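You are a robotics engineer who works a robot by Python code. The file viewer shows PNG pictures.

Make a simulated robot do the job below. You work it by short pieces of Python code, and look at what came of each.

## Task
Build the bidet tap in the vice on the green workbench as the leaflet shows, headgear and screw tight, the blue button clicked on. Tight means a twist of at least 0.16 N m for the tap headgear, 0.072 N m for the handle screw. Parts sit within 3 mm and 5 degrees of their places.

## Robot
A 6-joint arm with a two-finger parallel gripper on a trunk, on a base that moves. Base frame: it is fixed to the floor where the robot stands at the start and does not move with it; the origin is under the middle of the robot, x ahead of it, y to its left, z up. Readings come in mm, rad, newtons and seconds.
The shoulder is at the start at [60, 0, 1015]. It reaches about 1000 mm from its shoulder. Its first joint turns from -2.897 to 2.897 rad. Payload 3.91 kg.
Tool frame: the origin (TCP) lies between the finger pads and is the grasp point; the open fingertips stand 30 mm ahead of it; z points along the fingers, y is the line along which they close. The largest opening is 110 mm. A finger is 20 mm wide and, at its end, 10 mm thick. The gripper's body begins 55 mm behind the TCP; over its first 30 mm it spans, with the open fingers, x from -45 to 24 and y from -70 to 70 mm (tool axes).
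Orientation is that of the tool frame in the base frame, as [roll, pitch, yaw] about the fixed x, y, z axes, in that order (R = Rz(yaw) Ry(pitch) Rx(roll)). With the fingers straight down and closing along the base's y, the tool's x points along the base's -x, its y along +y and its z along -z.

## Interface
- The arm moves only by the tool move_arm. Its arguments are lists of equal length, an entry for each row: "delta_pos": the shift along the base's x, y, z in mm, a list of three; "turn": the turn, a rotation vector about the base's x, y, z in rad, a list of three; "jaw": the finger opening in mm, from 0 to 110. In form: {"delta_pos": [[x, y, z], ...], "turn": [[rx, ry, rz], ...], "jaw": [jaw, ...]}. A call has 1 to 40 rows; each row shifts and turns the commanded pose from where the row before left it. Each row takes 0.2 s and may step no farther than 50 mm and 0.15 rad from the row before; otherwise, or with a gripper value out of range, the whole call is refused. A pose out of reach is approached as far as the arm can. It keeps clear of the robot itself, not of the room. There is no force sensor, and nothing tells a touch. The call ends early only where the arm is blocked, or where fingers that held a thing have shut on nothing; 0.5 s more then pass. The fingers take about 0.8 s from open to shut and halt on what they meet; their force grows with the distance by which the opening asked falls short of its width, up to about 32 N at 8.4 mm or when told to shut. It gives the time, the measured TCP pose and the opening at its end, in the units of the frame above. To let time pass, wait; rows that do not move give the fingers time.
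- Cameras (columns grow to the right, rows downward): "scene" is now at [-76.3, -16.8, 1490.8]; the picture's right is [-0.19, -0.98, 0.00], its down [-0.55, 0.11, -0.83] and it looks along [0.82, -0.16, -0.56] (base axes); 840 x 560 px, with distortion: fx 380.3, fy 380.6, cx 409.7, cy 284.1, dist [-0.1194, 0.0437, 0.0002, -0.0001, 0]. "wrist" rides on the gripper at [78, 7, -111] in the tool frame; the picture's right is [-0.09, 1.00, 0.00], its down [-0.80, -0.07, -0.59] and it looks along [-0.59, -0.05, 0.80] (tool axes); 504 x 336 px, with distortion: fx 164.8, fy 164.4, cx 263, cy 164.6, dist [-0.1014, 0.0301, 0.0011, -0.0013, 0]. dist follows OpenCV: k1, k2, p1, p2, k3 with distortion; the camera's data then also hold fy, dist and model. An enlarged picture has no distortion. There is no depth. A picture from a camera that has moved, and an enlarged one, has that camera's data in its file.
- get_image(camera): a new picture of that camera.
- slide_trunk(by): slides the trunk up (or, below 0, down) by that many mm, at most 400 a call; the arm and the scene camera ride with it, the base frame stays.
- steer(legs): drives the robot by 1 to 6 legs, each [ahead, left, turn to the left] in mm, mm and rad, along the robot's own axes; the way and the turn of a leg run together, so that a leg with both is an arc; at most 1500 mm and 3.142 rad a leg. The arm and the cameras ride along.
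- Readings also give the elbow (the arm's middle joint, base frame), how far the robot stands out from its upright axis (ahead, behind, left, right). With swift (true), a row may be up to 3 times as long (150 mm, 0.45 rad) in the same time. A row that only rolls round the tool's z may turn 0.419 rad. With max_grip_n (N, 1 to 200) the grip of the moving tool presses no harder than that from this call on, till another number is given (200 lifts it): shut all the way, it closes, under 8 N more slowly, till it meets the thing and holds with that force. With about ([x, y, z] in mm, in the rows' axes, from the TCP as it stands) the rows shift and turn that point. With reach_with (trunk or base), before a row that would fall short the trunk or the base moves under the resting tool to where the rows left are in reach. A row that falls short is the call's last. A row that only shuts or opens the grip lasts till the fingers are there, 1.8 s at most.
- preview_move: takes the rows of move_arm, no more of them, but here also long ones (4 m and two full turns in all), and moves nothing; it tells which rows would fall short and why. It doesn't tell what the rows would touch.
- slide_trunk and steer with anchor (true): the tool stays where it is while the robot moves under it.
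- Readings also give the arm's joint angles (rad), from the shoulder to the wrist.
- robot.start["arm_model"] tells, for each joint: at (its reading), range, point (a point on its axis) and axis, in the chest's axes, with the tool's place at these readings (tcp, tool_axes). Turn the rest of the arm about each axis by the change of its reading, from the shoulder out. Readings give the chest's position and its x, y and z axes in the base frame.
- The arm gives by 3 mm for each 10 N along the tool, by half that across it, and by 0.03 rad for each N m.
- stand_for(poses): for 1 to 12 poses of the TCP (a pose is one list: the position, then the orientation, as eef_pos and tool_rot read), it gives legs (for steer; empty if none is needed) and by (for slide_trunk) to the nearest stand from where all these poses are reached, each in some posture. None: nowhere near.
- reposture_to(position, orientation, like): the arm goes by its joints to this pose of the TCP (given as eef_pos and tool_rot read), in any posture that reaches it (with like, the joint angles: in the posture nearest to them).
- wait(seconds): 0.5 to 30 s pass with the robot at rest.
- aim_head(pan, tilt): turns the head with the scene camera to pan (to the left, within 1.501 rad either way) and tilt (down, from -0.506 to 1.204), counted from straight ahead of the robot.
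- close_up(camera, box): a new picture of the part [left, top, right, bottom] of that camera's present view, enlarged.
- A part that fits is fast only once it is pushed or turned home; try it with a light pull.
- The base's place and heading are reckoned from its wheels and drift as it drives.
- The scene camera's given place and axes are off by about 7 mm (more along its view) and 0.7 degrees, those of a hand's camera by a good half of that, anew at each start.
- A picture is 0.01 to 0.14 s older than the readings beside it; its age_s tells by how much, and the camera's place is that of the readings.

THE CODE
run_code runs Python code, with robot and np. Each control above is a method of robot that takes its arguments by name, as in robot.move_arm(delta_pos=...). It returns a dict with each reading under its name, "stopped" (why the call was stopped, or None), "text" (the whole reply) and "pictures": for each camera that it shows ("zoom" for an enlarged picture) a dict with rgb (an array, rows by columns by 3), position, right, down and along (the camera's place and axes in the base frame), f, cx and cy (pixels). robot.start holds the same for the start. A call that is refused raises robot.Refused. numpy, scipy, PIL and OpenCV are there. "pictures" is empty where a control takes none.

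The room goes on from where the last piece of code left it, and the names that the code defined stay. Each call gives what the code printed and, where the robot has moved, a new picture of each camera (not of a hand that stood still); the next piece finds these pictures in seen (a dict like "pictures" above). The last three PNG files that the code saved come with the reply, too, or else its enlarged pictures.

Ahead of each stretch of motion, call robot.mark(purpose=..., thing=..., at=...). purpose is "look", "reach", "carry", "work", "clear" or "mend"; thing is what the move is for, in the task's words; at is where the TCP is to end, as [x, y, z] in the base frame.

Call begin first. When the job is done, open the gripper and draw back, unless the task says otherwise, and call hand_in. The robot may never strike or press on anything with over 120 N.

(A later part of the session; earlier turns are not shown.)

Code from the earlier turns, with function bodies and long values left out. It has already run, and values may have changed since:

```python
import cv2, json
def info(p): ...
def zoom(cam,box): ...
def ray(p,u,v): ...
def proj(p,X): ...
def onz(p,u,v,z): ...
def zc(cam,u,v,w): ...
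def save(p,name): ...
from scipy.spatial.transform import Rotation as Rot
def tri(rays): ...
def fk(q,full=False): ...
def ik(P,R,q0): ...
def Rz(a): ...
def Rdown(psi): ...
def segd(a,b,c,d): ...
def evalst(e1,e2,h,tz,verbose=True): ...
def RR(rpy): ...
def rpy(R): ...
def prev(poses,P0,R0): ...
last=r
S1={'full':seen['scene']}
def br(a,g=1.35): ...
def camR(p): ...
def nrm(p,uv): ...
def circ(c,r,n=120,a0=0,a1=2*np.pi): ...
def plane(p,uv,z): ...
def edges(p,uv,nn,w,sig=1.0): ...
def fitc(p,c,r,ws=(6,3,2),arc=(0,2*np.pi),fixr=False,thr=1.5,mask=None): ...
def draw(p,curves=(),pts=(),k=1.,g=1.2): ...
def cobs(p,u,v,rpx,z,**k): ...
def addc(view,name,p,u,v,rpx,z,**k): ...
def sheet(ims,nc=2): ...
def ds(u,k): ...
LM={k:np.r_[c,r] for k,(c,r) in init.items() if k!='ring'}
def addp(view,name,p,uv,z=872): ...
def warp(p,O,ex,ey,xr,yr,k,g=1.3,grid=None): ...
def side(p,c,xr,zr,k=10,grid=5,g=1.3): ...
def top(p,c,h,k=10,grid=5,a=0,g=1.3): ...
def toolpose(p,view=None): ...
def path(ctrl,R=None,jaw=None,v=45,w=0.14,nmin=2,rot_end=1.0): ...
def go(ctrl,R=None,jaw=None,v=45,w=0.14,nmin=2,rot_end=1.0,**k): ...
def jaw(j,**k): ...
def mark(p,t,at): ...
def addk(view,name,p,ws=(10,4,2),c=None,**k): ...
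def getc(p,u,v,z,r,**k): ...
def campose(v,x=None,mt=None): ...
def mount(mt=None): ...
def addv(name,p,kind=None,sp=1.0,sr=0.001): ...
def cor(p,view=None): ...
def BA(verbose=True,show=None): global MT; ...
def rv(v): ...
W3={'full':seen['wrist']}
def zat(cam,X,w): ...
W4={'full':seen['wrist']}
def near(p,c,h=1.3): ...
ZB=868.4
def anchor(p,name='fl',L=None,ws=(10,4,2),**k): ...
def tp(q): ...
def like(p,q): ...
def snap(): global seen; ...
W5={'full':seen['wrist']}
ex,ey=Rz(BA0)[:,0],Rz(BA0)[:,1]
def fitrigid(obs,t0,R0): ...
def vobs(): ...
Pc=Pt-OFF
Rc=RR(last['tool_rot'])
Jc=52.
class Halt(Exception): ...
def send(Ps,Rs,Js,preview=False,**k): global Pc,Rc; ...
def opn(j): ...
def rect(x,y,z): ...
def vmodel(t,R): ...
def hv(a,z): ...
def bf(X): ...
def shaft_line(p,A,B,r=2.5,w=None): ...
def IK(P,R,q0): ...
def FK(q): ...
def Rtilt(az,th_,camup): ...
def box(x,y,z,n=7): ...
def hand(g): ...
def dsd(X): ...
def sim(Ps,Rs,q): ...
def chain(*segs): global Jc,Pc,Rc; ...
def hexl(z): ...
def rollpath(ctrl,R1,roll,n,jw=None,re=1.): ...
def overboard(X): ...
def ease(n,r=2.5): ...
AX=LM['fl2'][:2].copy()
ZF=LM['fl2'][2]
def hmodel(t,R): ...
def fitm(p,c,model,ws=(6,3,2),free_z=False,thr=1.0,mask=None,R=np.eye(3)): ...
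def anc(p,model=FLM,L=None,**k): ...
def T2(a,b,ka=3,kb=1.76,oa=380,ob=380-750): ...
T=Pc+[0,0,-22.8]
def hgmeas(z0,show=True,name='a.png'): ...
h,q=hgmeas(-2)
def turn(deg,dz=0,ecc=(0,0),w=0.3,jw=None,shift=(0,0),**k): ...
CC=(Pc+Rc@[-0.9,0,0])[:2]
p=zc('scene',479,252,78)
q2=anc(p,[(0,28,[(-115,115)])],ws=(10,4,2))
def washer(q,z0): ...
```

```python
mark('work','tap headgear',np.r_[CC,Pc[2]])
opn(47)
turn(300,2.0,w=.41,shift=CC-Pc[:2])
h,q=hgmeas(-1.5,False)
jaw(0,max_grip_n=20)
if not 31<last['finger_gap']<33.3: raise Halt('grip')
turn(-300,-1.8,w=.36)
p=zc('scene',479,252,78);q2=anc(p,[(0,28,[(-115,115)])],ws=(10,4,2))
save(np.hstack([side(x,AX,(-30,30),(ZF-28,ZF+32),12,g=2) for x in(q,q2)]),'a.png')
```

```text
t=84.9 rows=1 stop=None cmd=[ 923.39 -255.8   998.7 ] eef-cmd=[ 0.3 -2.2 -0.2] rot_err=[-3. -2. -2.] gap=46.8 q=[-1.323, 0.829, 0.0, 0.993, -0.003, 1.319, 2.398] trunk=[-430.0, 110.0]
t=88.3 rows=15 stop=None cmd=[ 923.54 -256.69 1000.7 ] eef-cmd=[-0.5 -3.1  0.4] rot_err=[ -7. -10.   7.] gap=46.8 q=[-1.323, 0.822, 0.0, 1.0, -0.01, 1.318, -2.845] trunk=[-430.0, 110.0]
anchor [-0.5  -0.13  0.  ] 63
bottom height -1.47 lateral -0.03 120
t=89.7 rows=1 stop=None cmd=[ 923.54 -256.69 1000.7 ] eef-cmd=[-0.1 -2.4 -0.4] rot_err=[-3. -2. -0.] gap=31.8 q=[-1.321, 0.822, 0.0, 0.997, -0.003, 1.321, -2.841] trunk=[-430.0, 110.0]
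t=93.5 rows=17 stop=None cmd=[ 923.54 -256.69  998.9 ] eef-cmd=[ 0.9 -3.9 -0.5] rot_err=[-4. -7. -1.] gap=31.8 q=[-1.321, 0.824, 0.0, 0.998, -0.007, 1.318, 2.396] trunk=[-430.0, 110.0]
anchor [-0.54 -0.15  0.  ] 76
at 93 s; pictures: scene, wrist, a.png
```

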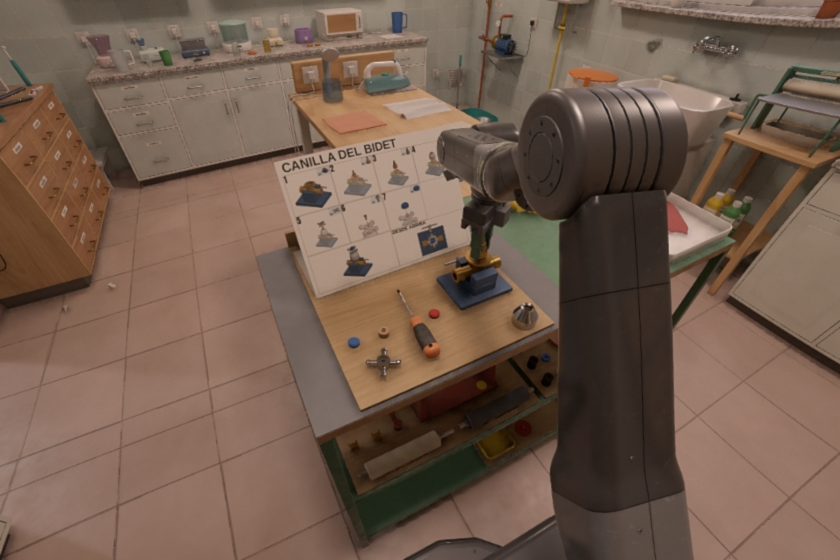

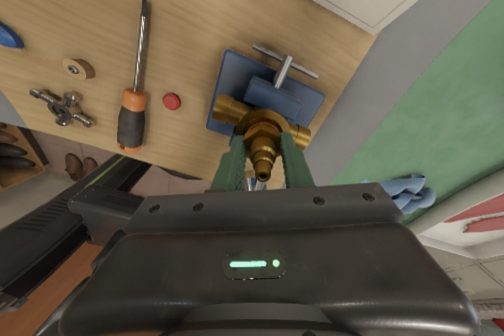

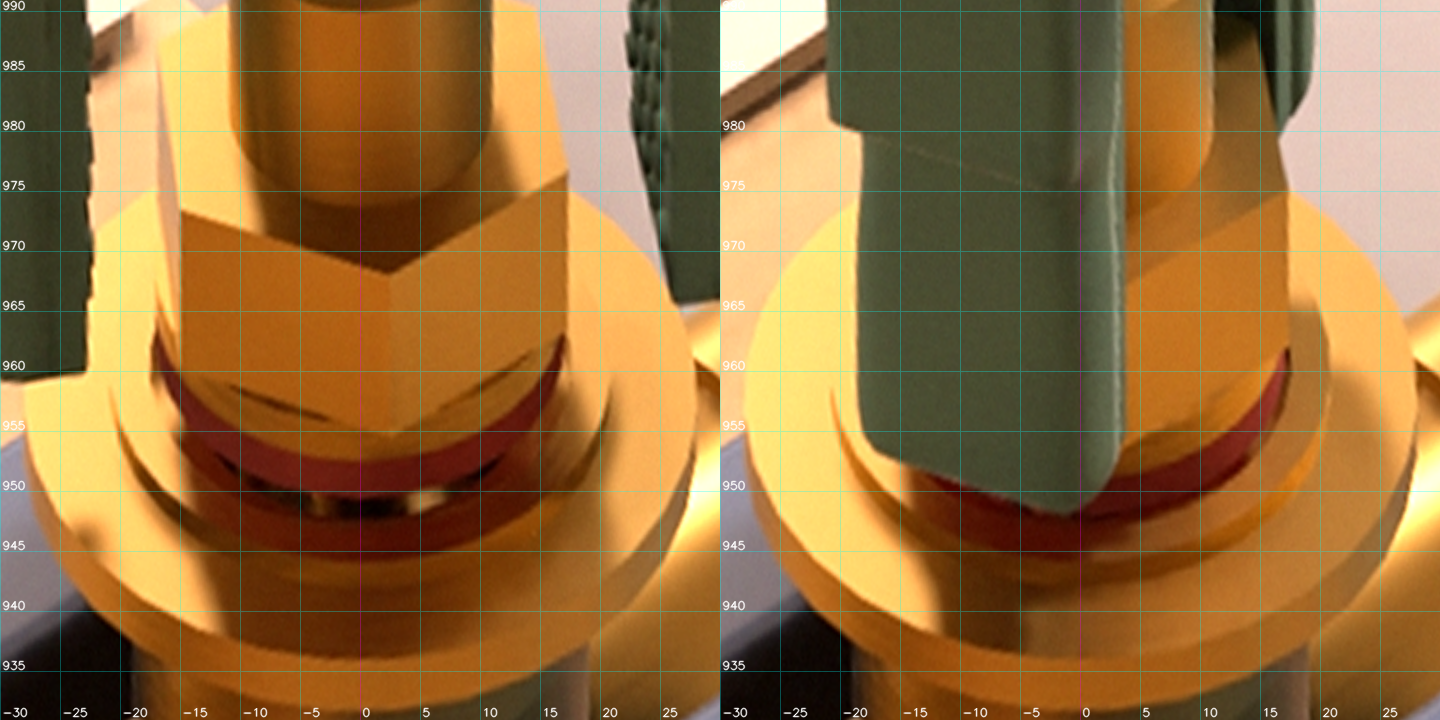

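```python
def vtop(): 
    return warp(cor(zc('scene',475,282,96)),np.r_[LM['fl2'][:2],ZB+13],ex,ey,(-95,95),(-80,80),5)
VREF=vtop()
def vyaw(ref=None):
    im=vtop();ref=VREF if ref is None else ref;A_=[];B_=[]
    for x,y in[(-68,53),(-68,-53),(68,-53)]:
        u,v=int((x+95)*5),int((80-y)*5);t=ref[v-35:v+36,u-35:u+36];s=im[v-95:v+96,u-95:u+96]
        m=cv2.matchTemplate(s,t,cv2.TM_CCOEFF_NORMED);j,i=np.unravel_index(m.argmax(),m.shape)
        sub=lambda a,b,c:(a-c)/(2*(a-2*b+c))
        di=sub(*m[j,i-1:i+2]) if 0<i<120 else 0;dj=sub(*m[j-1:j+2,i]) if 0<j<120 else 0
        A_.append((x,y));B_.append((x+(i+di-60)/5,y-(j+dj-60)/5))
    A_=np.array(A_,float);B_=np.array(B_);a=A_-A_.mean(0);b=B_-B_.mean(0)
    an=np.arctan2((a[:,0]*b[:,1]-a[:,1]*b[:,0]).sum(),(a*b).sum());t=B_.mean(0)-Rz(an)[:2,:2]@A_.mean(0)
    print('vice yaw',round(np.degrees(an),2),'shift',t.round(2));return np.degrees(an),t
opn(47)
CC=CC+[0.5,0.7]
turn(300,0.4,w=.41,shift=CC-Pc[:2])
h,q=hgmeas(-3,False)
jaw(0,max_grip_n=20)
if not 31<last['finger_gap']<33.3: raise Halt('grip')
turn(-300,-1.7,w=.36);vyaw()
p=zc('scene',479,252,78);q2=anc(p,[(0,28,[(-115,115)])],ws=(10,4,2))
save(np.hstack([side(x,AX,(-30,30),(ZF-28,ZF+32),12,g=2) for x in(q,q2)]),'a.png')
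```

```text
t=94.1 rows=1 stop=None cmd=[ 923.54 -256.69  998.9 ] eef-cmd=[ 1.2 -2.  -0.1] rot_err=[-4. -5. -1.] gap=46.9 q=[-1.321, 0.826, 0.0, 0.998, -0.007, 1.318, 2.398] trunk=[-430.0, 110.0]
t=97.5 rows=15 stop=None cmd=[ 924.04 -255.99  999.3 ] eef-cmd=[-0.6 -2.   0.6] rot_err=[-6. -9.  7.] gap=46.9 q=[-1.325, 0.826, 0.0, 0.997, -0.01, 1.318, -2.845] trunk=[-430.0, 110.0]
anchor [-0.47 -0.08  0.  ] 62
bottom height -2.96 lateral -0.03 120
t=98.9 rows=1 stop=None cmd=[ 924.04 -255.99  999.3 ] eef-cmd=[ 0.3 -2.2  1.6] rot_err=[-5. -6. -1.] gap=32.0 q=[-1.323, 0.826, 0.0, 0.995, -0.005, 1.321, -2.84] trunk=[-430.0, 110.0]
t=102.7 rows=17 stop=None cmd=[ 924.04 -255.99  997.6 ] eef-cmd=[ 0.3 -2.9  0.5] rot_err=[ 2. -6.  2.] gap=31.9 q=[-1.321, 0.826, 0.0, 1.002, -0.005, 1.311, 2.395] trunk=[-430.0, 110.0]
vice yaw -0.0 shift [-0.02 -0.03]
anchor [-0.47 -0.1   0.  ] 76
at 103 s; pictures: scene, wrist, a.png
```

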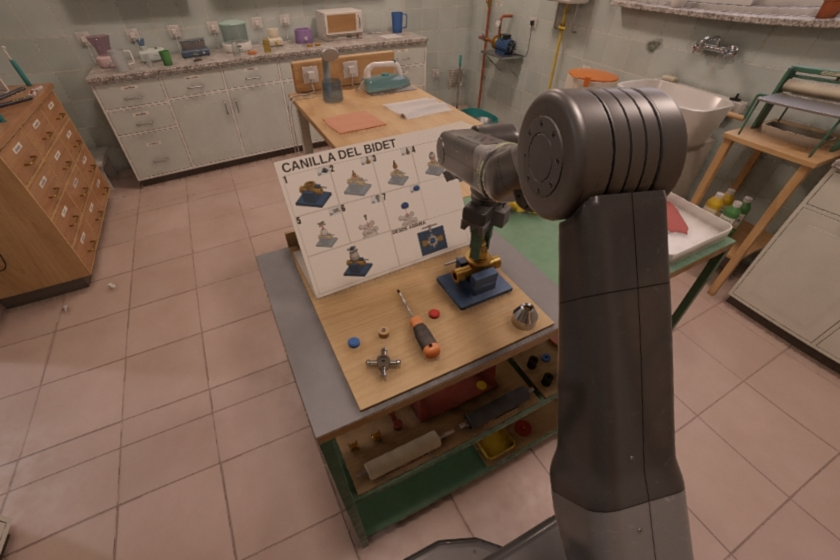

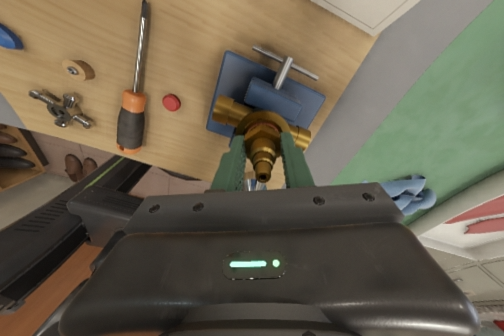

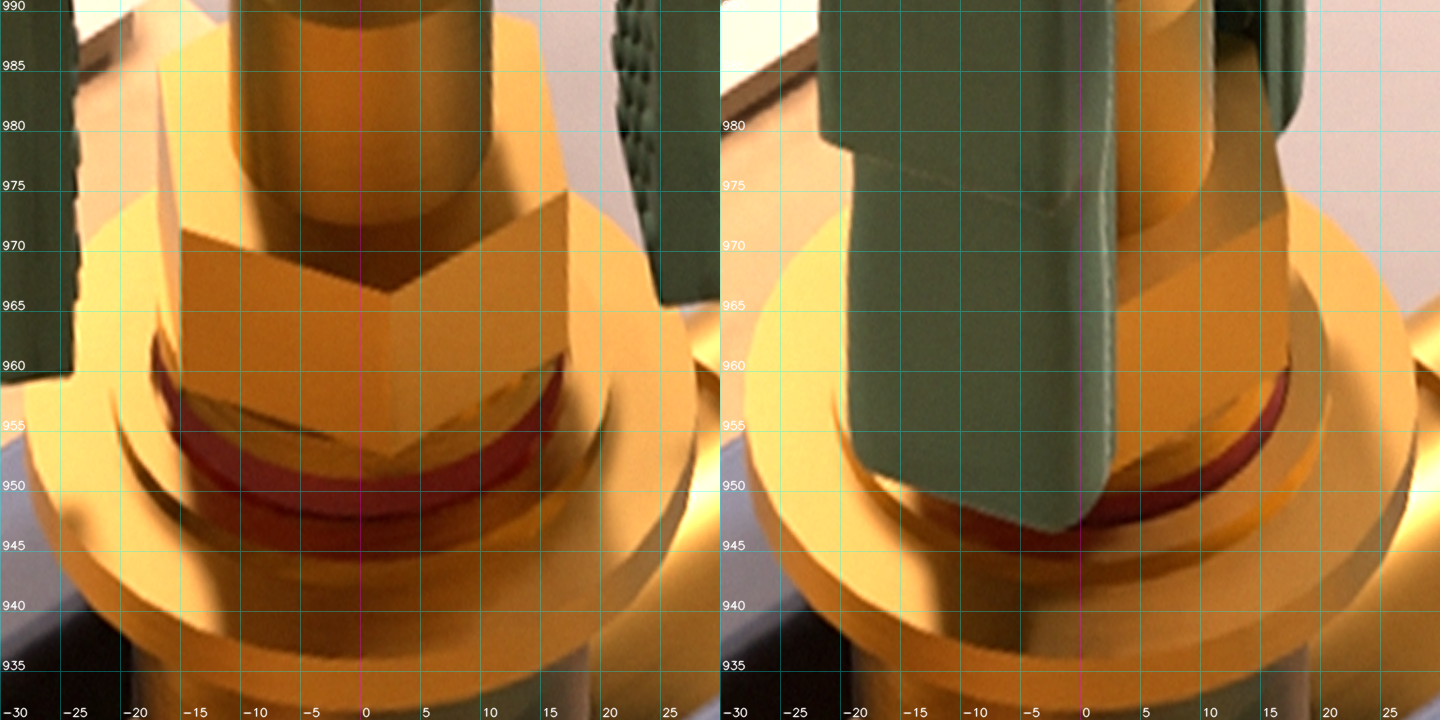

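```python
opn(47)
turn(300,0.2,w=.41)
h,q=hgmeas(-4.5,False)
jaw(0,max_grip_n=20)
if not 31<last['finger_gap']<33.3: raise Halt('grip')
turn(-140,-1.2,w=.3);a,t=vyaw();tot=1040
while abs(a)<0.4 and tot<1130 and last['finger_gap']<32.6:
    turn(-15,-0.08,w=.1);tot+=15;a,t=vyaw()
    if Rot.from_matrix(RR(last['tool_rot'])@Rc.T).as_rotvec()[2]>.011: break
print(tot);h,q=hgmeas(-5.4)
```

```text
t=103.4 rows=1 stop=None cmd=[ 924.04 -255.99  997.6 ] eef-cmd=[-0.2 -2.4  0.9] rot_err=[ 0. -7.  2.] gap=46.7 q=[-1.321, 0.826, 0.0, 1.0, -0.005, 1.311, 2.396] trunk=[-430.0, 110.0]
t=106.8 rows=15 stop=None cmd=[ 924.04 -255.99  997.8 ] eef-cmd=[ 0.4 -2.9  0.4] rot_err=[-10.  -2.   6.] gap=46.7 q=[-1.323, 0.831, 0.0, 0.991, -0.007, 1.325, -2.845] trunk=[-430.0, 110.0]
anchor [-0.5  -0.15  0.  ] 60
bottom height -4.45 lateral -0.01 120
t=108.1 rows=1 stop=None cmd=[ 924.04 -255.99  997.8 ] eef-cmd=[ 1.  -3.4  1.2] rot_err=[-5. -6.  5.] gap=32.0 q=[-1.323, 0.827, 0.0, 0.995, -0.009, 1.318, -2.843] trunk=[-430.0, 110.0]
t=110.8 rows=11 stop=None cmd=[ 924.04 -255.99  996.6 ] eef-cmd=[ 0.9 -2.9  1. ] rot_err=[-0.  9. -1.] gap=32.0 q=[-1.318, 0.831, 0.0, 0.99, 0.007, 1.325, -0.405] trunk=[-430.0, 110.0]
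vice yaw 0.0 shift [-0. -0.]
t=111.9 rows=4 stop=None cmd=[ 924.04 -255.99  996.52] eef-cmd=[ 0.9 -2.9  1. ] rot_err=[3. 7. 4.] gap=32.0 q=[-1.318, 0.829, 0.0, 0.991, 0.009, 1.321, -0.147] trunk=[-430.0, 110.0]
vice yaw 0.0 shift [-0.08  0.06]
t=112.9 rows=4 stop=None cmd=[ 924.04 -255.99  996.44] eef-cmd=[ 0.8 -2.9  1. ] rot_err=[ 4.  8. 12.] gap=32.0 q=[-1.318, 0.827, 0.0, 0.995, 0.007, 1.318, 0.106] trunk=[-430.0, 110.0]
vice yaw 0.02 shift [-0.17 -0.05]
1070
anchor [-0.42 -0.18  0.  ] 65
bottom height -5.31 lateral -0.01 120
at 113 s; pictures: scene, wrist, a.png
```

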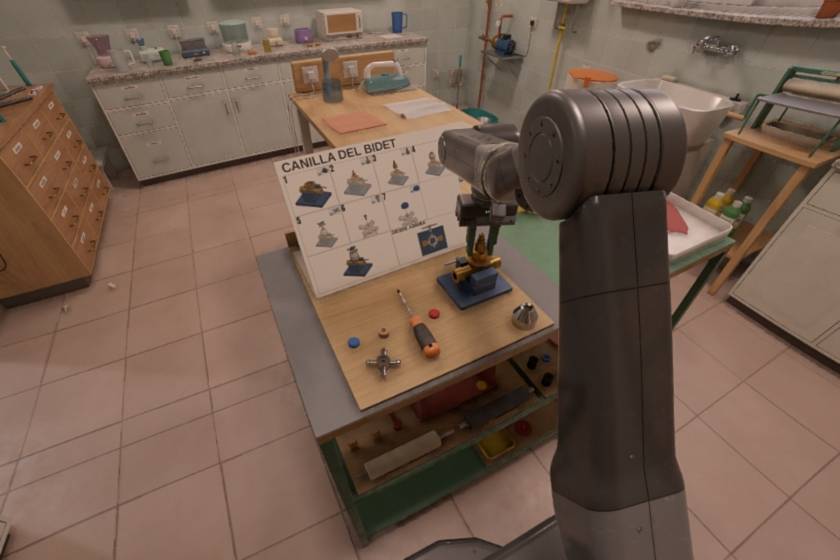

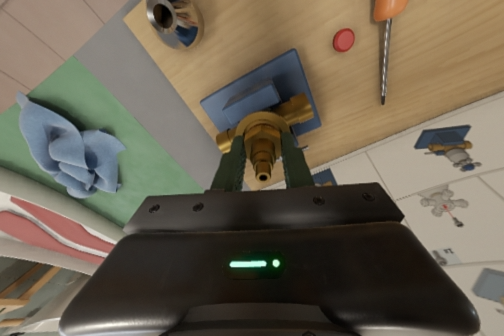

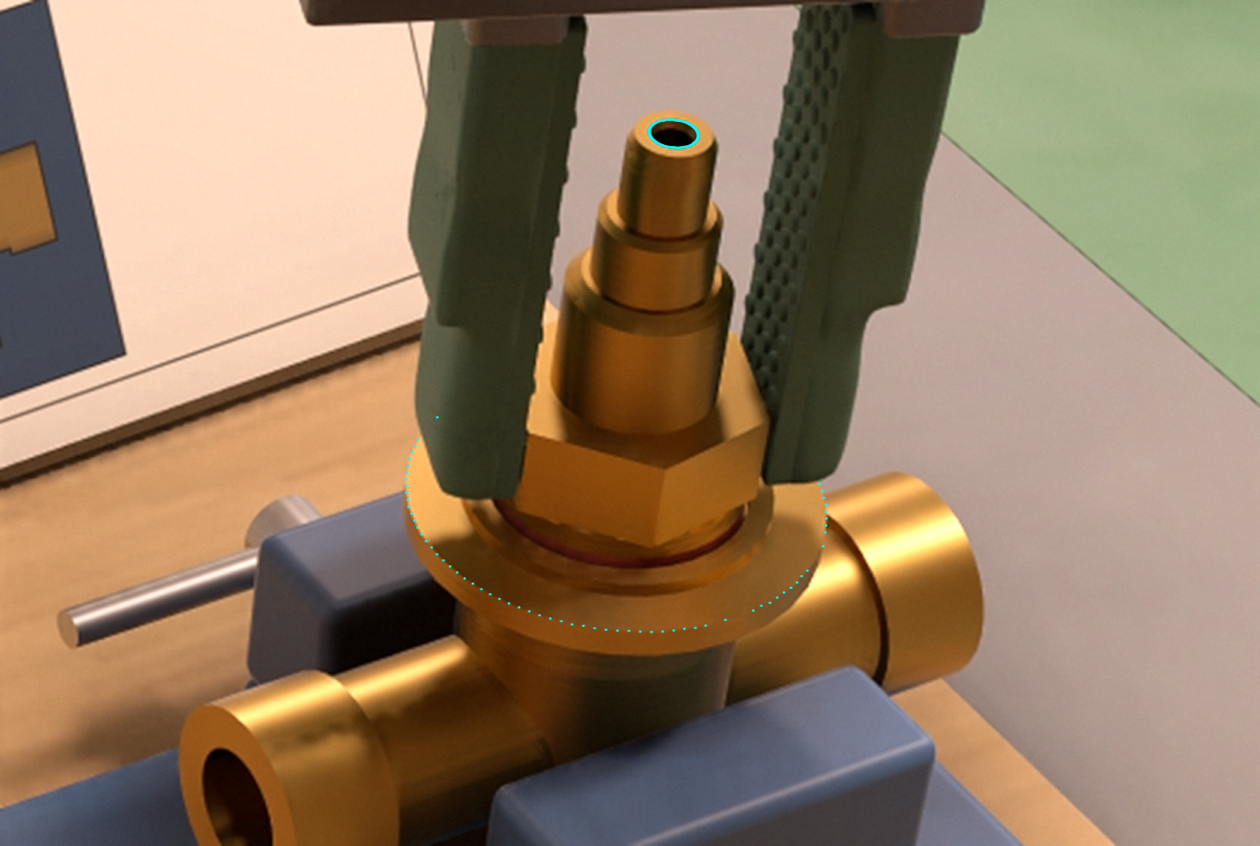

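```python
for i in range(5):
    turn(-10,-0.05,w=.06);tot+=10;a,t=vyaw()
    if abs(a)>0.4 or last['finger_gap']>32.6 or Rot.from_matrix(RR(last['tool_rot'])@Rc.T).as_rotvec()[2]>.02: break
print(tot);h,q=hgmeas(-5.4)
```

```text
t=114.1 rows=5 stop=None cmd=[ 924.04 -255.99  996.39] eef-cmd=[ 0.7 -2.8  0.9] rot_err=[5. 6. 9.] gap=32.0 q=[-1.318, 0.827, 0.0, 0.995, 0.007, 1.316, 0.286] trunk=[-430.0, 110.0]
vice yaw -0.0 shift [-0.04 -0.02]
t=115.3 rows=5 stop=None cmd=[ 924.04 -255.99  996.34] eef-cmd=[ 1.2 -2.7  1.6] rot_err=[-2.  1. 23.] gap=34.4 q=[-1.319, 0.829, 0.0, 0.995, 0.002, 1.318, 0.449] trunk=[-430.0, 110.0]
vice yaw -0.02 shift [-0.01 -0.02]
1090
anchor [-0.53 -0.14  0.  ] 63
bottom height -5.39 lateral -0.03 120
at 115 s; pictures: scene, wrist, a.png
```

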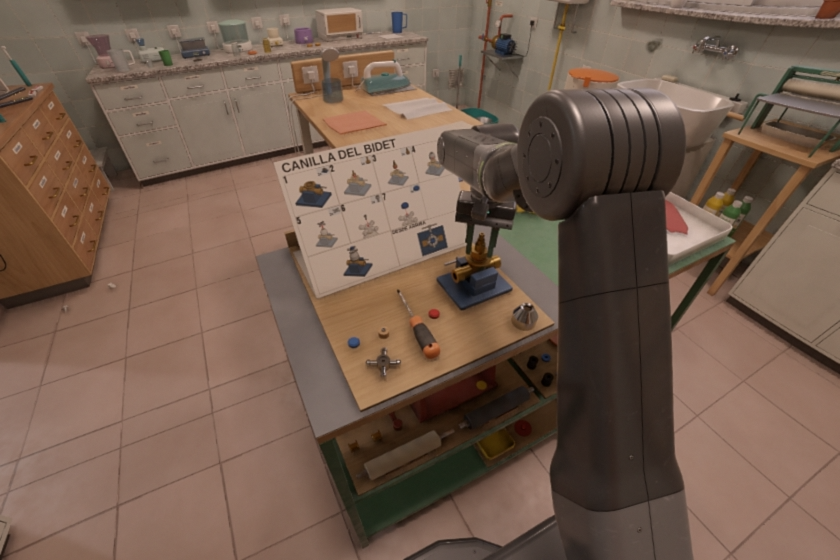

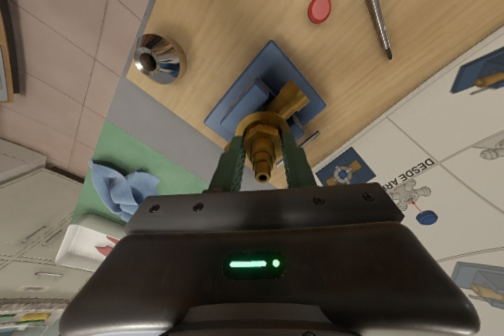

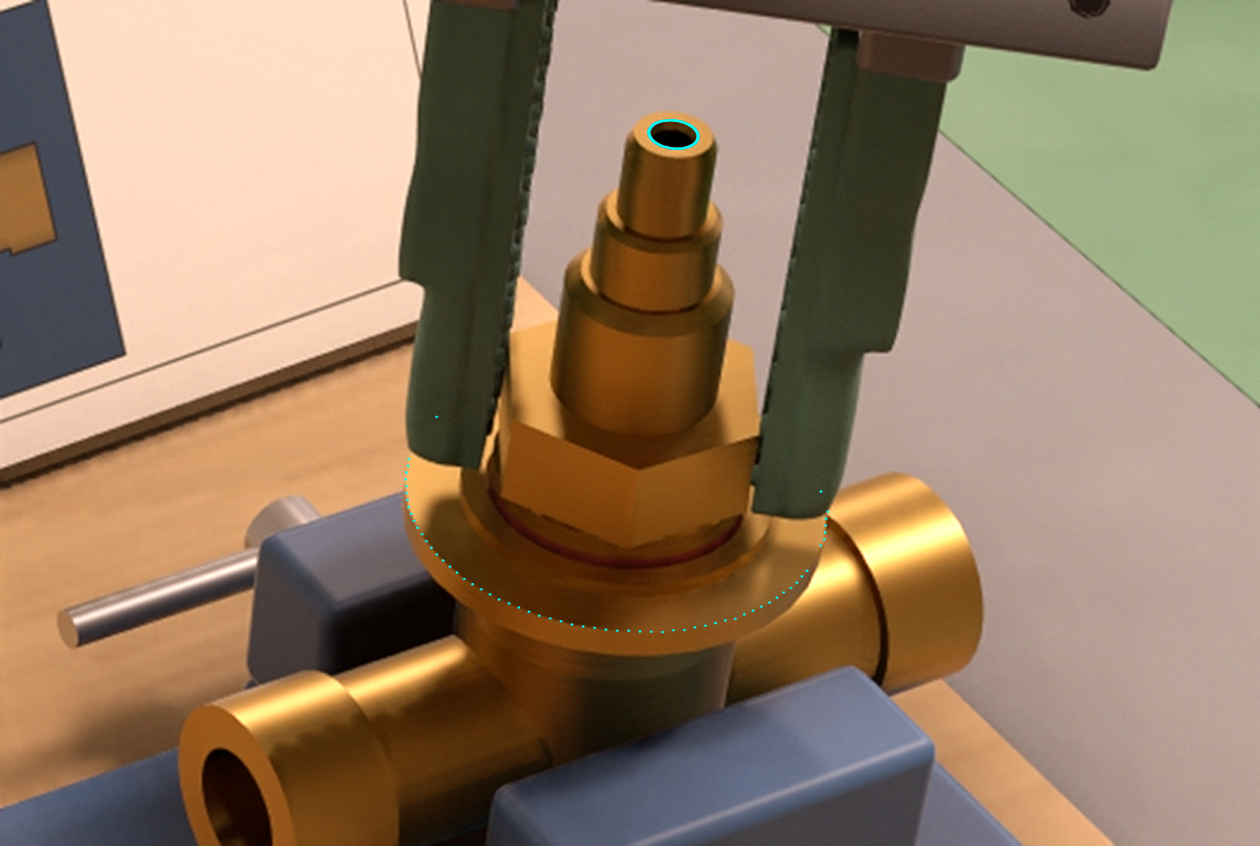

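```python
mark('clear','tap headgear',Pc+[0,0,60])
opn(72)
OFF=np.array([0.5,-2.2,0.4])
T=np.r_[LM['covtop'][:2],ZB+37+32]-OFF
mark('reach','chrome cover',T-[0,0,32])
rows=path([Pc+[0,0,120],Pc+[0,0,110],np.r_[T[:2],1110],np.r_[T[:2],1040],T],Rdown(np.radians(-135)),v=35)
print(np.round([[np.linalg.norm(P[:2]-Pc[:2]),P[2]-30-ZF] for P in rows[0]]).T)
```

```text
t=115.9 rows=1 stop=None cmd=[ 924.04 -255.99  996.34] eef-cmd=[ 0.7 -2.2  0.7] rot_err=[6. 9. 8.] gap=72.3 q=[-1.318, 0.829, 0.0, 0.995, 0.01, 1.318, 0.461] trunk=[-430.0, 110.0]
[[  0.   0.   3.  20.  53.  86. 112. 130. 138. 141. 141. 141.]
 [ 14.  35.  69.  99. 105.  95.  73.  44.  10. -24. -45. -52.]]
at 116 s; pictures: scene, wrist
```

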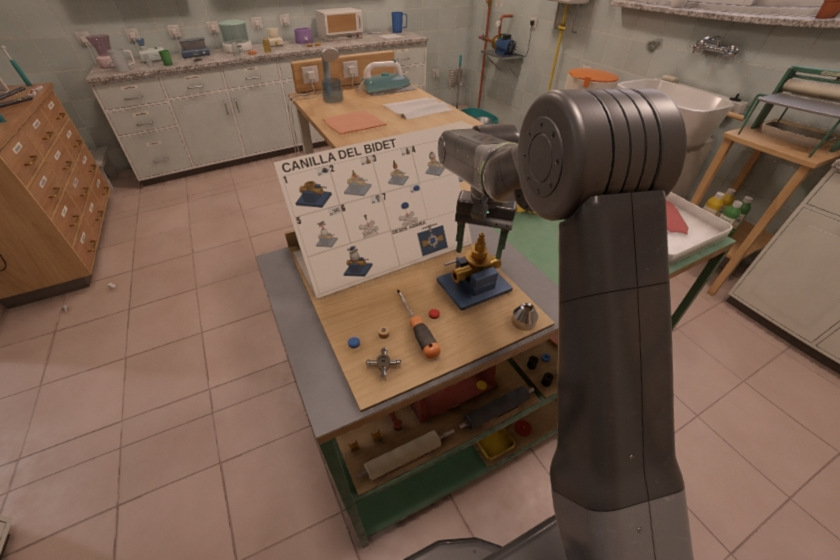

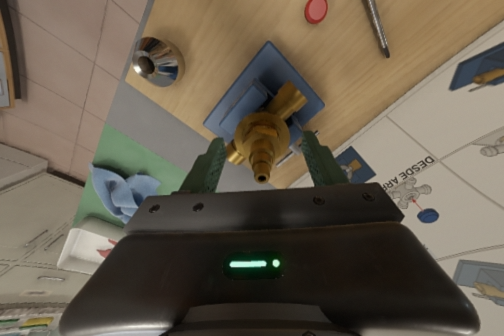

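```python
rows=path([Pc+[0,0,90],Pc+[0,0,90],np.r_[T[:2],1085],np.r_[T[:2],1020],T],Rdown(np.radians(-135)),v=35)
print(np.round([[np.linalg.norm(P[:2]-Pc[:2]),P[2]-30-ZF] for P in rows[0]]).T)
send(*rows)
snap()
W17={'full':seen['wrist']};W17['c']=zat('wrist',LM['covtop'][:3]-[0,0,15],100)
pw=cor(W17['c']);c,r,e=fitc(pw,LM['covtop'][:3],13.49,ws=(12,4,2));Pt,Rt_=tp(pw)
print(c-LM['covtop'][:3],r,len(e),'in tool',Rt_.T@(c-Pt),c-Pt)
save(draw(pw,[circ(c-[0,0,22],26.2)],[e],k=2),'a.png')
```

```text
[[  0.   0.   8.  37.  70. 100. 123. 136. 140. 141. 141.]
 [ 14.  35.  67.  83.  79.  64.  40.   9. -25. -45. -52.]]
t=118.5 rows=11 stop=None cmd=[ 916.94 -396.69  937.  ] eef-cmd=[-0.4 -2.1  0.7] rot_err=[ 5.  7. -2.] gap=72.3 q=[-1.176, 0.688, 0.0, 1.447, 0.012, 1.004, 0.065] trunk=[-430.0, 110.0]
[ 0.90394053 -1.06632363  0.        ] 13.493913542719056 120 in tool [-0.85406261 -0.3695036  26.84497566] [  0.69950692   0.47116484 -26.84785593]
at 119 s; pictures: scene, wrist, a.png
```

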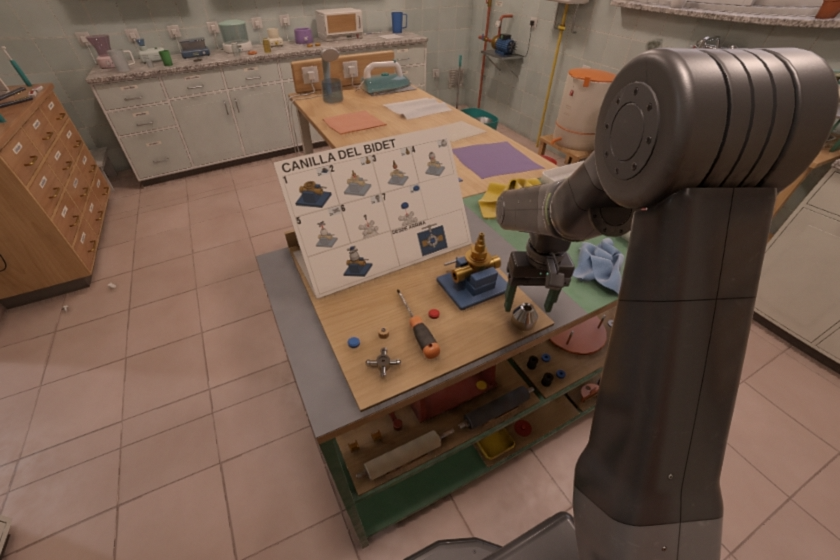

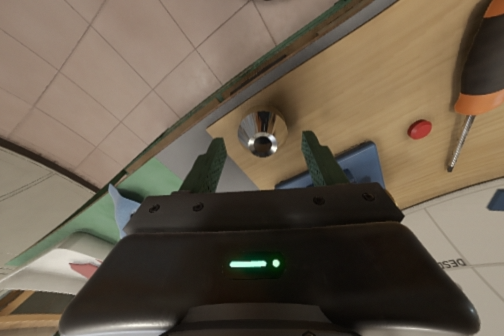

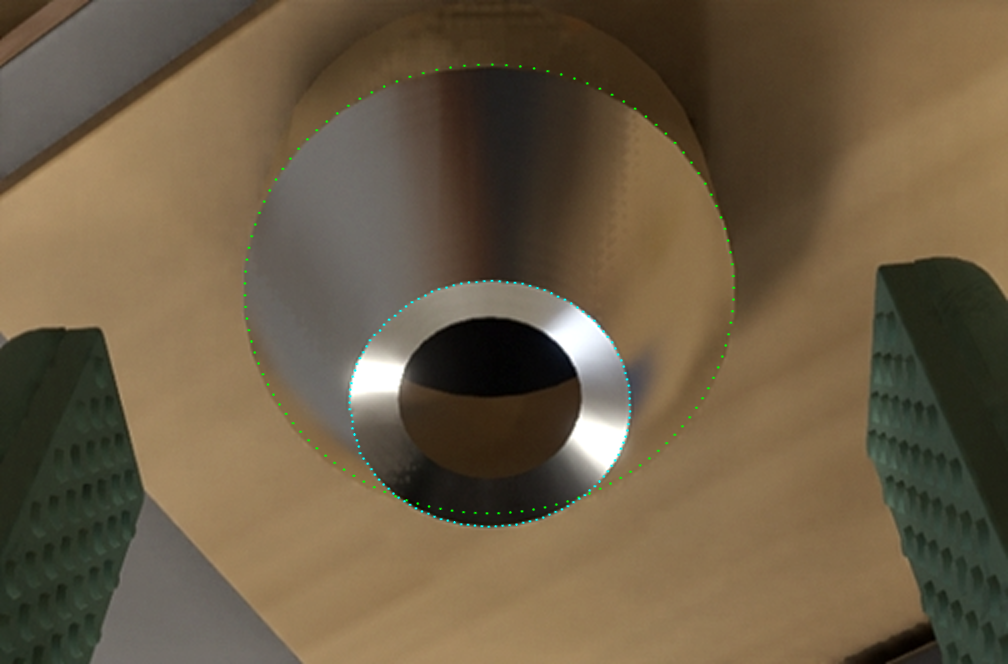

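```python
T=Pc+[0.7,0.5,-33];mark('reach','chrome cover',T)
go([T],v=14,jaw=64)
jaw(0,max_grip_n=20)
if not 50<last['finger_gap']<54: raise Halt('grip')
T=np.r_[AX,ZF+30+37.4]-OFF;mark('carry','chrome cover',T-[0,0,30])
rows=path([np.r_[Pc[:2],1090],np.r_[Pc[:2]*.75+T[:2]*.25,1120],np.r_[T[:2],1100],np.r_[T[:2],1100],T],v=30)
print(np.round([[np.linalg.norm(P[:2]-T[:2]),P[2]-37.4-ZF] for P in rows[0]]).T)
if all(P[2]-37.4-ZF>68 or not 6<np.linalg.norm(P[:2]-T[:2])<60 for P in rows[0]): send(*rows)
```

```text
t=119.9 rows=4 stop=None cmd=[ 917.64 -396.19  904.  ] eef-cmd=[-0.  -3.3  0.9] rot_err=[5. 9. 7.] gap=62.8 q=[-1.176, 0.742, 0.0, 1.466, 0.012, 0.935, 0.054] trunk=[-430.0, 110.0]
t=120.9 rows=1 stop=None cmd=[ 917.64 -396.19  904.  ] eef-cmd=[-0.1 -2.8  1.3] rot_err=[8. 5. 2.] gap=51.3 q=[-1.178, 0.74, 0.0, 1.47, 0.01, 0.929, 0.061] trunk=[-430.0, 110.0]
[[140. 140. 139. 136. 131. 123. 108.  86.  59.  30.   7.   0.   0.   0.]
 [-86. -69. -40. -11.  18.  46.  71.  91. 100.  98.  81.  53.  35.  30.]]
t=124.2 rows=14 stop=None cmd=[ 924.03 -255.91 1025.93] eef-cmd=[ 0.5 -2.4  0.8] rot_err=[5. 3. 2.] gap=51.5 q=[-1.318, 0.801, 0.0, 0.956, 0.007, 1.381, 0.206] trunk=[-430.0, 110.0]
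at 124 s; pictures: scene, wrist
```

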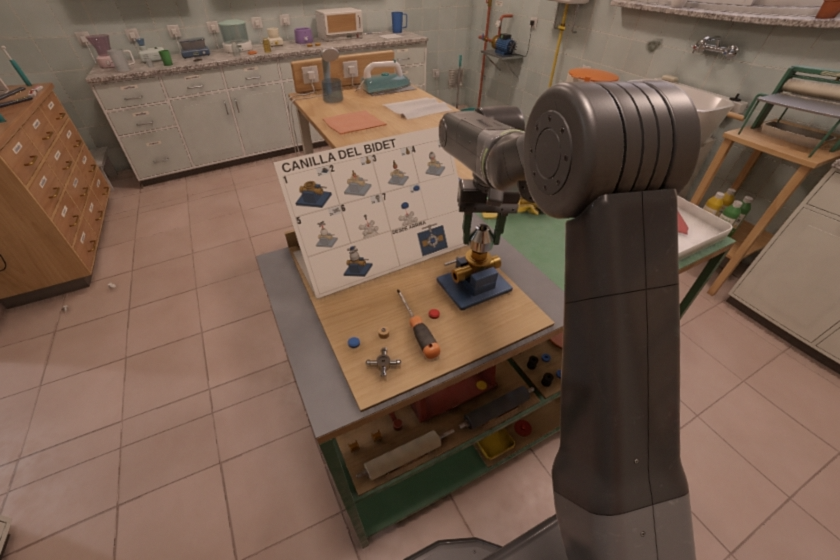

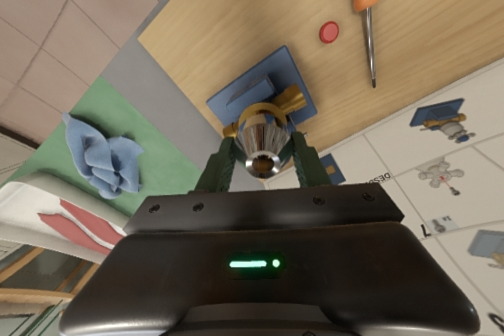

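```python
def tric(pw,ps,c0,r,ws=(8,3,2)):
    cw,rw,ew=fitc(pw,c0,r,ws=ws);cs,rs,es=fitc(ps,c0,r,ws=ws)
    nn=lambda v:v/np.linalg.norm(v)
    X,res=tri([(pw['position'],nn(cw-pw['position'])),(ps['position'],nn(cs-ps['position']))])
    print('r',round(rw*np.linalg.norm(X-pw['position'])/np.linalg.norm(cw-pw['position']),2),round(rs,2),len(ew),len(es),res);return X,ew,es
W18={'full':seen['wrist'],'c':zc('wrist',263,140,126)};S18={'full':seen['scene'],'c':zc('scene',480,246,78)}
FW=[(0,28,[(70,100),(260,290)]),(-4,28,[(-70,70)])]
pw=anc(W18['c'],FW,ws=(8,3,2));ps=anc(S18['c'],[(0,28,[(-120,120)])])
Pt,Rt_=tp(pw);X,ew,es=tric(pw,ps,Pt+Rt_@[0,0,-6.2],13.49)
print('top rel',X-np.r_[AX,ZF],'bottom rel',X+43.5*Rt_[:,2]-np.r_[AX,ZF],'in tool',Rt_.T@(X-Pt),'tool-cmd',Pt-Pc)
save(sheet([draw(pw,[],[pw['e'],ew],k=3,g=1.5)[:,380:1130],draw(ps,[circ(X-[0,0,43.5],26.2)],[ps['e'],es],g=1.7,k=1.76)[:,380:1130]]),'a.png')
```

```text
anchor [0.07 0.34 0.  ] 55
anchor [-0.45 -0.17  0.  ] 79
r 13.29 13.43 103 109 [0.13, 0.13]
top rel [-1.6316293  -0.9598824  75.76064403] bottom rel [-1.79064511 -0.7515454  32.26143358] in tool [ 0.56949068  0.25493011 -6.86809575] tool-cmd [-0.57380933 -2.90449254  1.89160762]
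at 124 s; pictures: a.png
```

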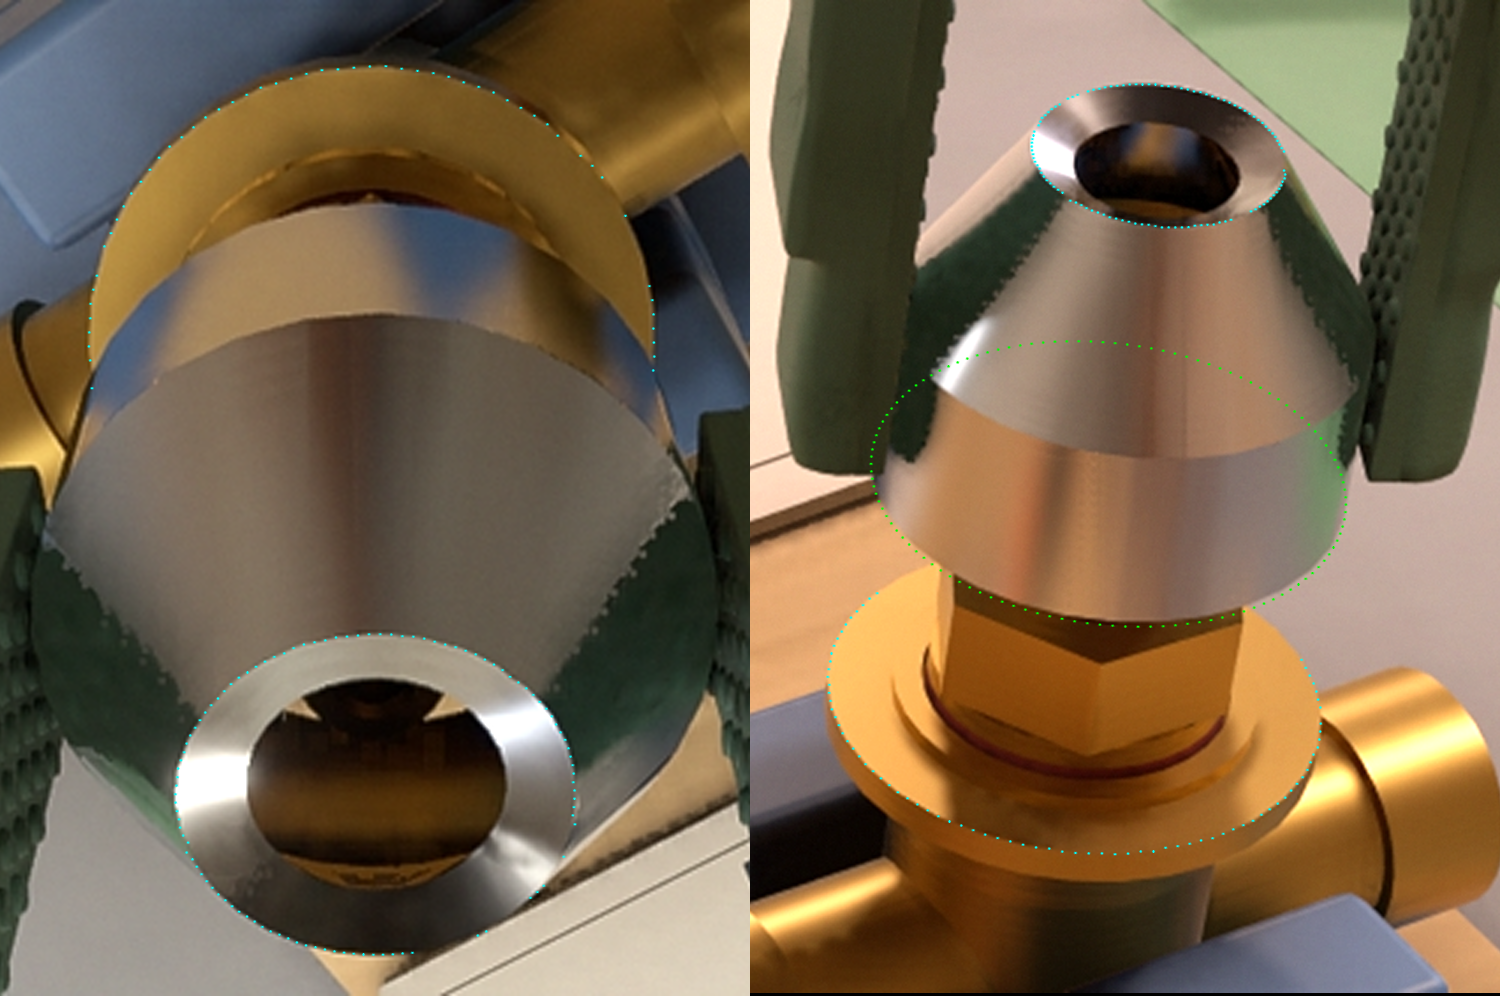

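```python
FT=[(0,28,[(-100,100)])]
pw=anc(W18['c'],FT,ws=(8,3,2))
Pt,Rt_=tp(pw);X,ew,es=tric(pw,ps,Pt+Rt_@[0,0,-6.2],13.49)
print('top rel',X-np.r_[AX,ZF],'bottom rel',X+43.5*Rt_[:,2]-np.r_[AX,ZF],'in tool',Rt_.T@(X-Pt),'tool-cmd',Pt-Pc)
print(fitc(pw,np.r_[AX,ZF],28,ws=(2,2),arc=near(pw,np.r_[AX,ZF],1.7))[:2])
```

```text
anchor [0.88 0.92 0.  ] 60
r 13.45 13.43 103 109 [0.04, 0.04]
top rel [-0.09215836  0.12395696 74.52596915] bottom rel [-0.25117417  0.33229396 31.0267587 ] in tool [-0.29794507  0.09122442 -5.63367998] tool-cmd [ 0.2411035  -2.32426031  1.89160762]
(array([ 924.51619199, -258.14272686,  958.93119519]), np.float64(27.97788112733896))
at 124 s; pictures: none, as the robot has not moved
```

```python
T=Pc+[0.15,-0.15,-33];mark('carry','chrome cover',T)
go([T],v=5)
snap()
def onaxis(q,c):
    o=q['position'];d=c-o;s=((AX-o[:2])@d[:2])/(d[:2]@d[:2]);X=o+s*d;return round(X[2]-ZF,2),round(float(np.cross(d[:2]/np.linalg.norm(d[:2]),X[:2]-AX)),2)
def covmeas():
    ps=anc(zc('scene',479,252,78),[(0,28,[(-70,70)]),(-4,28,[(-80,80)])],ws=(4,2,2));pw=cor(zc('wrist',263,145,126));Pt,Rt_=tp(pw)
    c,r,e=fitc(ps,np.r_[AX,Pt[2]+5.6],13.49,ws=(12,4,2));print('cover top',onaxis(ps,c),r,len(e))
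    save(sheet([draw(pw,k=3,g=1.5)[:,380:1130],draw(ps,[],[ps['e'],e],g=1.7,k=1.76)[:,380:1130]]),'a.png')
covmeas()
```

```text
t=126.5 rows=10 stop=None cmd=[ 924.18 -256.06  992.93] eef-cmd=[ 0.7 -2.3  2.2] rot_err=[7. 3. 2.] gap=51.5 q=[-1.318, 0.829, 0.0, 1.0, 0.009, 1.307, 0.206] trunk=[-430.0, 110.0]
anchor [-0.31 -0.08  0.  ] 96
cover top (np.float64(43.0), 0.73) 13.472624098261843 99
at 127 s; pictures: scene, wrist, a.png
```

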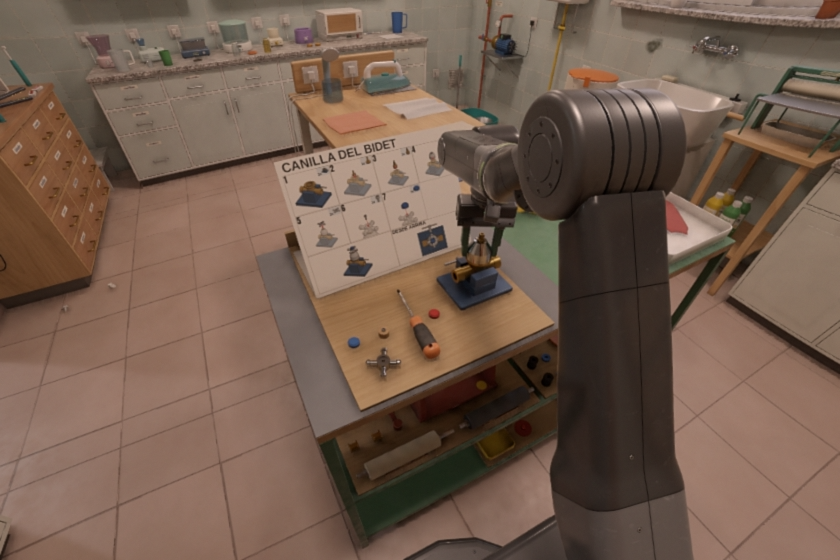

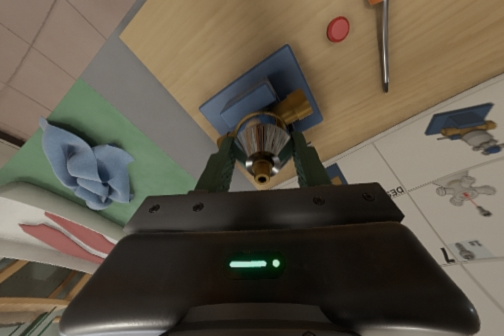

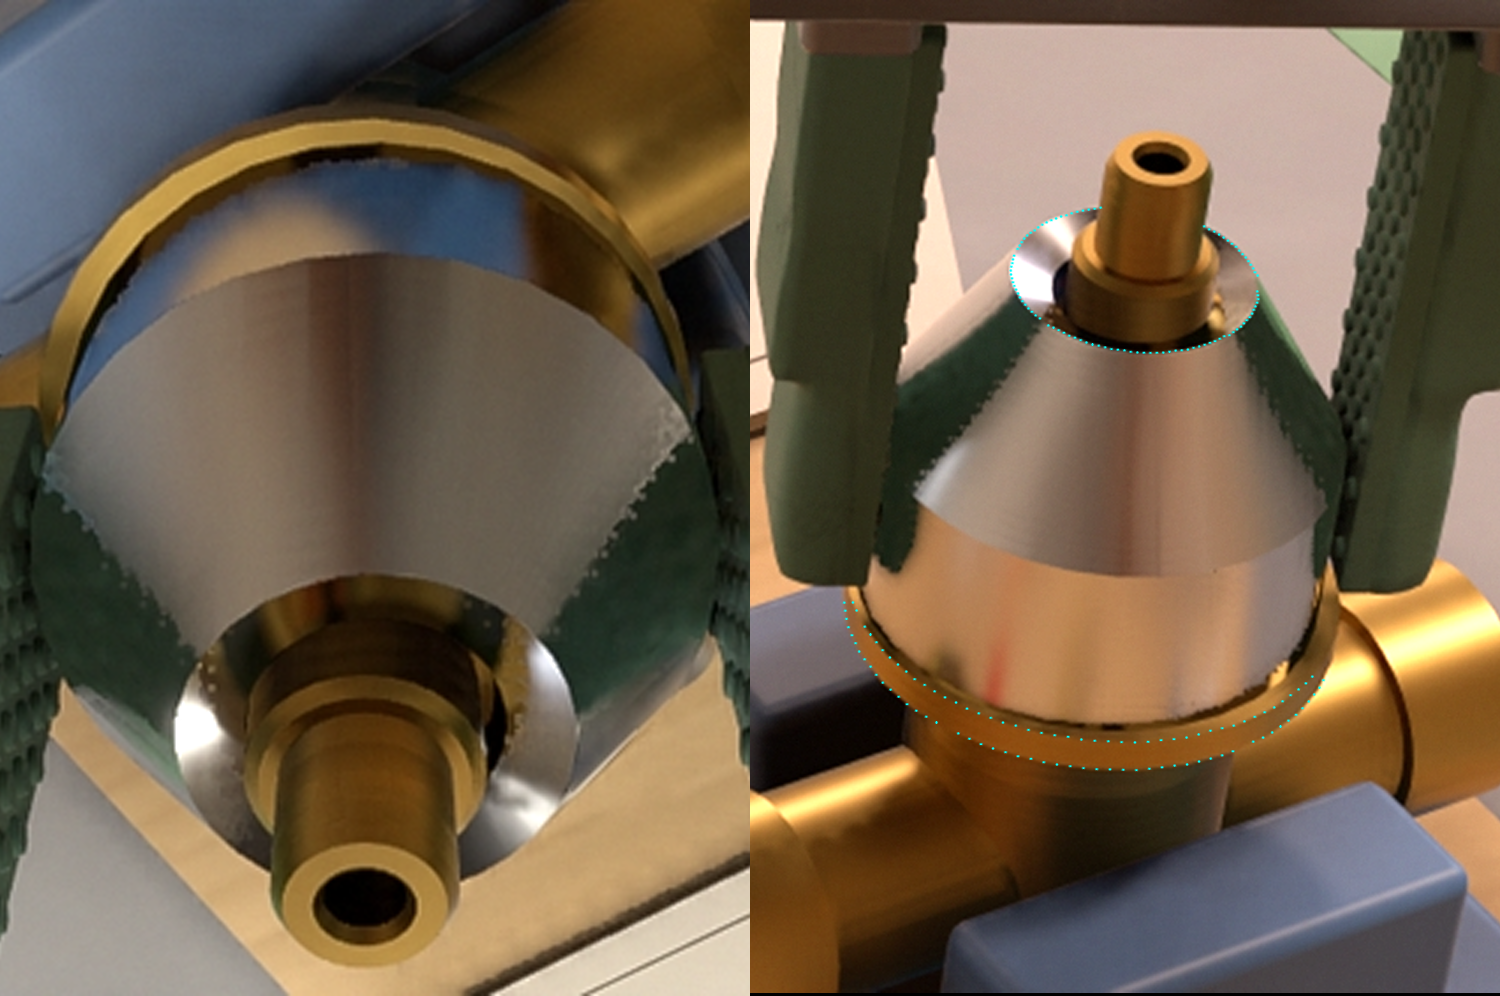

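```python
mark('clear','chrome cover',Pc+[0,0,65])
opn(68)
hc_=LM['hub'][:3]-[0,0,9]
Sn=cor(zc('scene',383,362,60))
save(np.hstack([top(Sn,hc_,40,7,grid=10,a=np.radians(-37),g=1.5),top(cor(W3['hub'],'W3'),hc_,40,7,grid=10,a=np.radians(-37),g=1.5),top(cor(W5['hub'],'W5'),hc_,40,7,grid=10,a=np.radians(-37),g=1.5)]),'a.png')
V0=warp(cor(S1['vice'],'S1'),np.r_[LM['fl'][:2],ZB+13],ex,ey,(-95,95),(-80,80),5)
save(np.hstack([warp(cor(W4['vice'],'W4'),np.r_[LM['fl'][:2],ZB+14],ex,ey,(-80,80),(-65,65),5,grid=5),warp(cor(zc('scene',475,282,96)),np.r_[AX,ZB+14],ex,ey,(-80,80),(-65,65),5,grid=5,g=1.7)]),'b.png')
```

```text
t=127.4 rows=1 stop=None cmd=[ 924.18 -256.06  992.93] eef-cmd=[ 0.7 -3.3  0.8] rot_err=[6. 2. 2.] gap=67.7 q=[-1.318, 0.831, 0.0, 1.002, 0.009, 1.306, 0.204] trunk=[-430.0, 110.0]
at 127 s; pictures: scene, wrist, a.png, b.png
```

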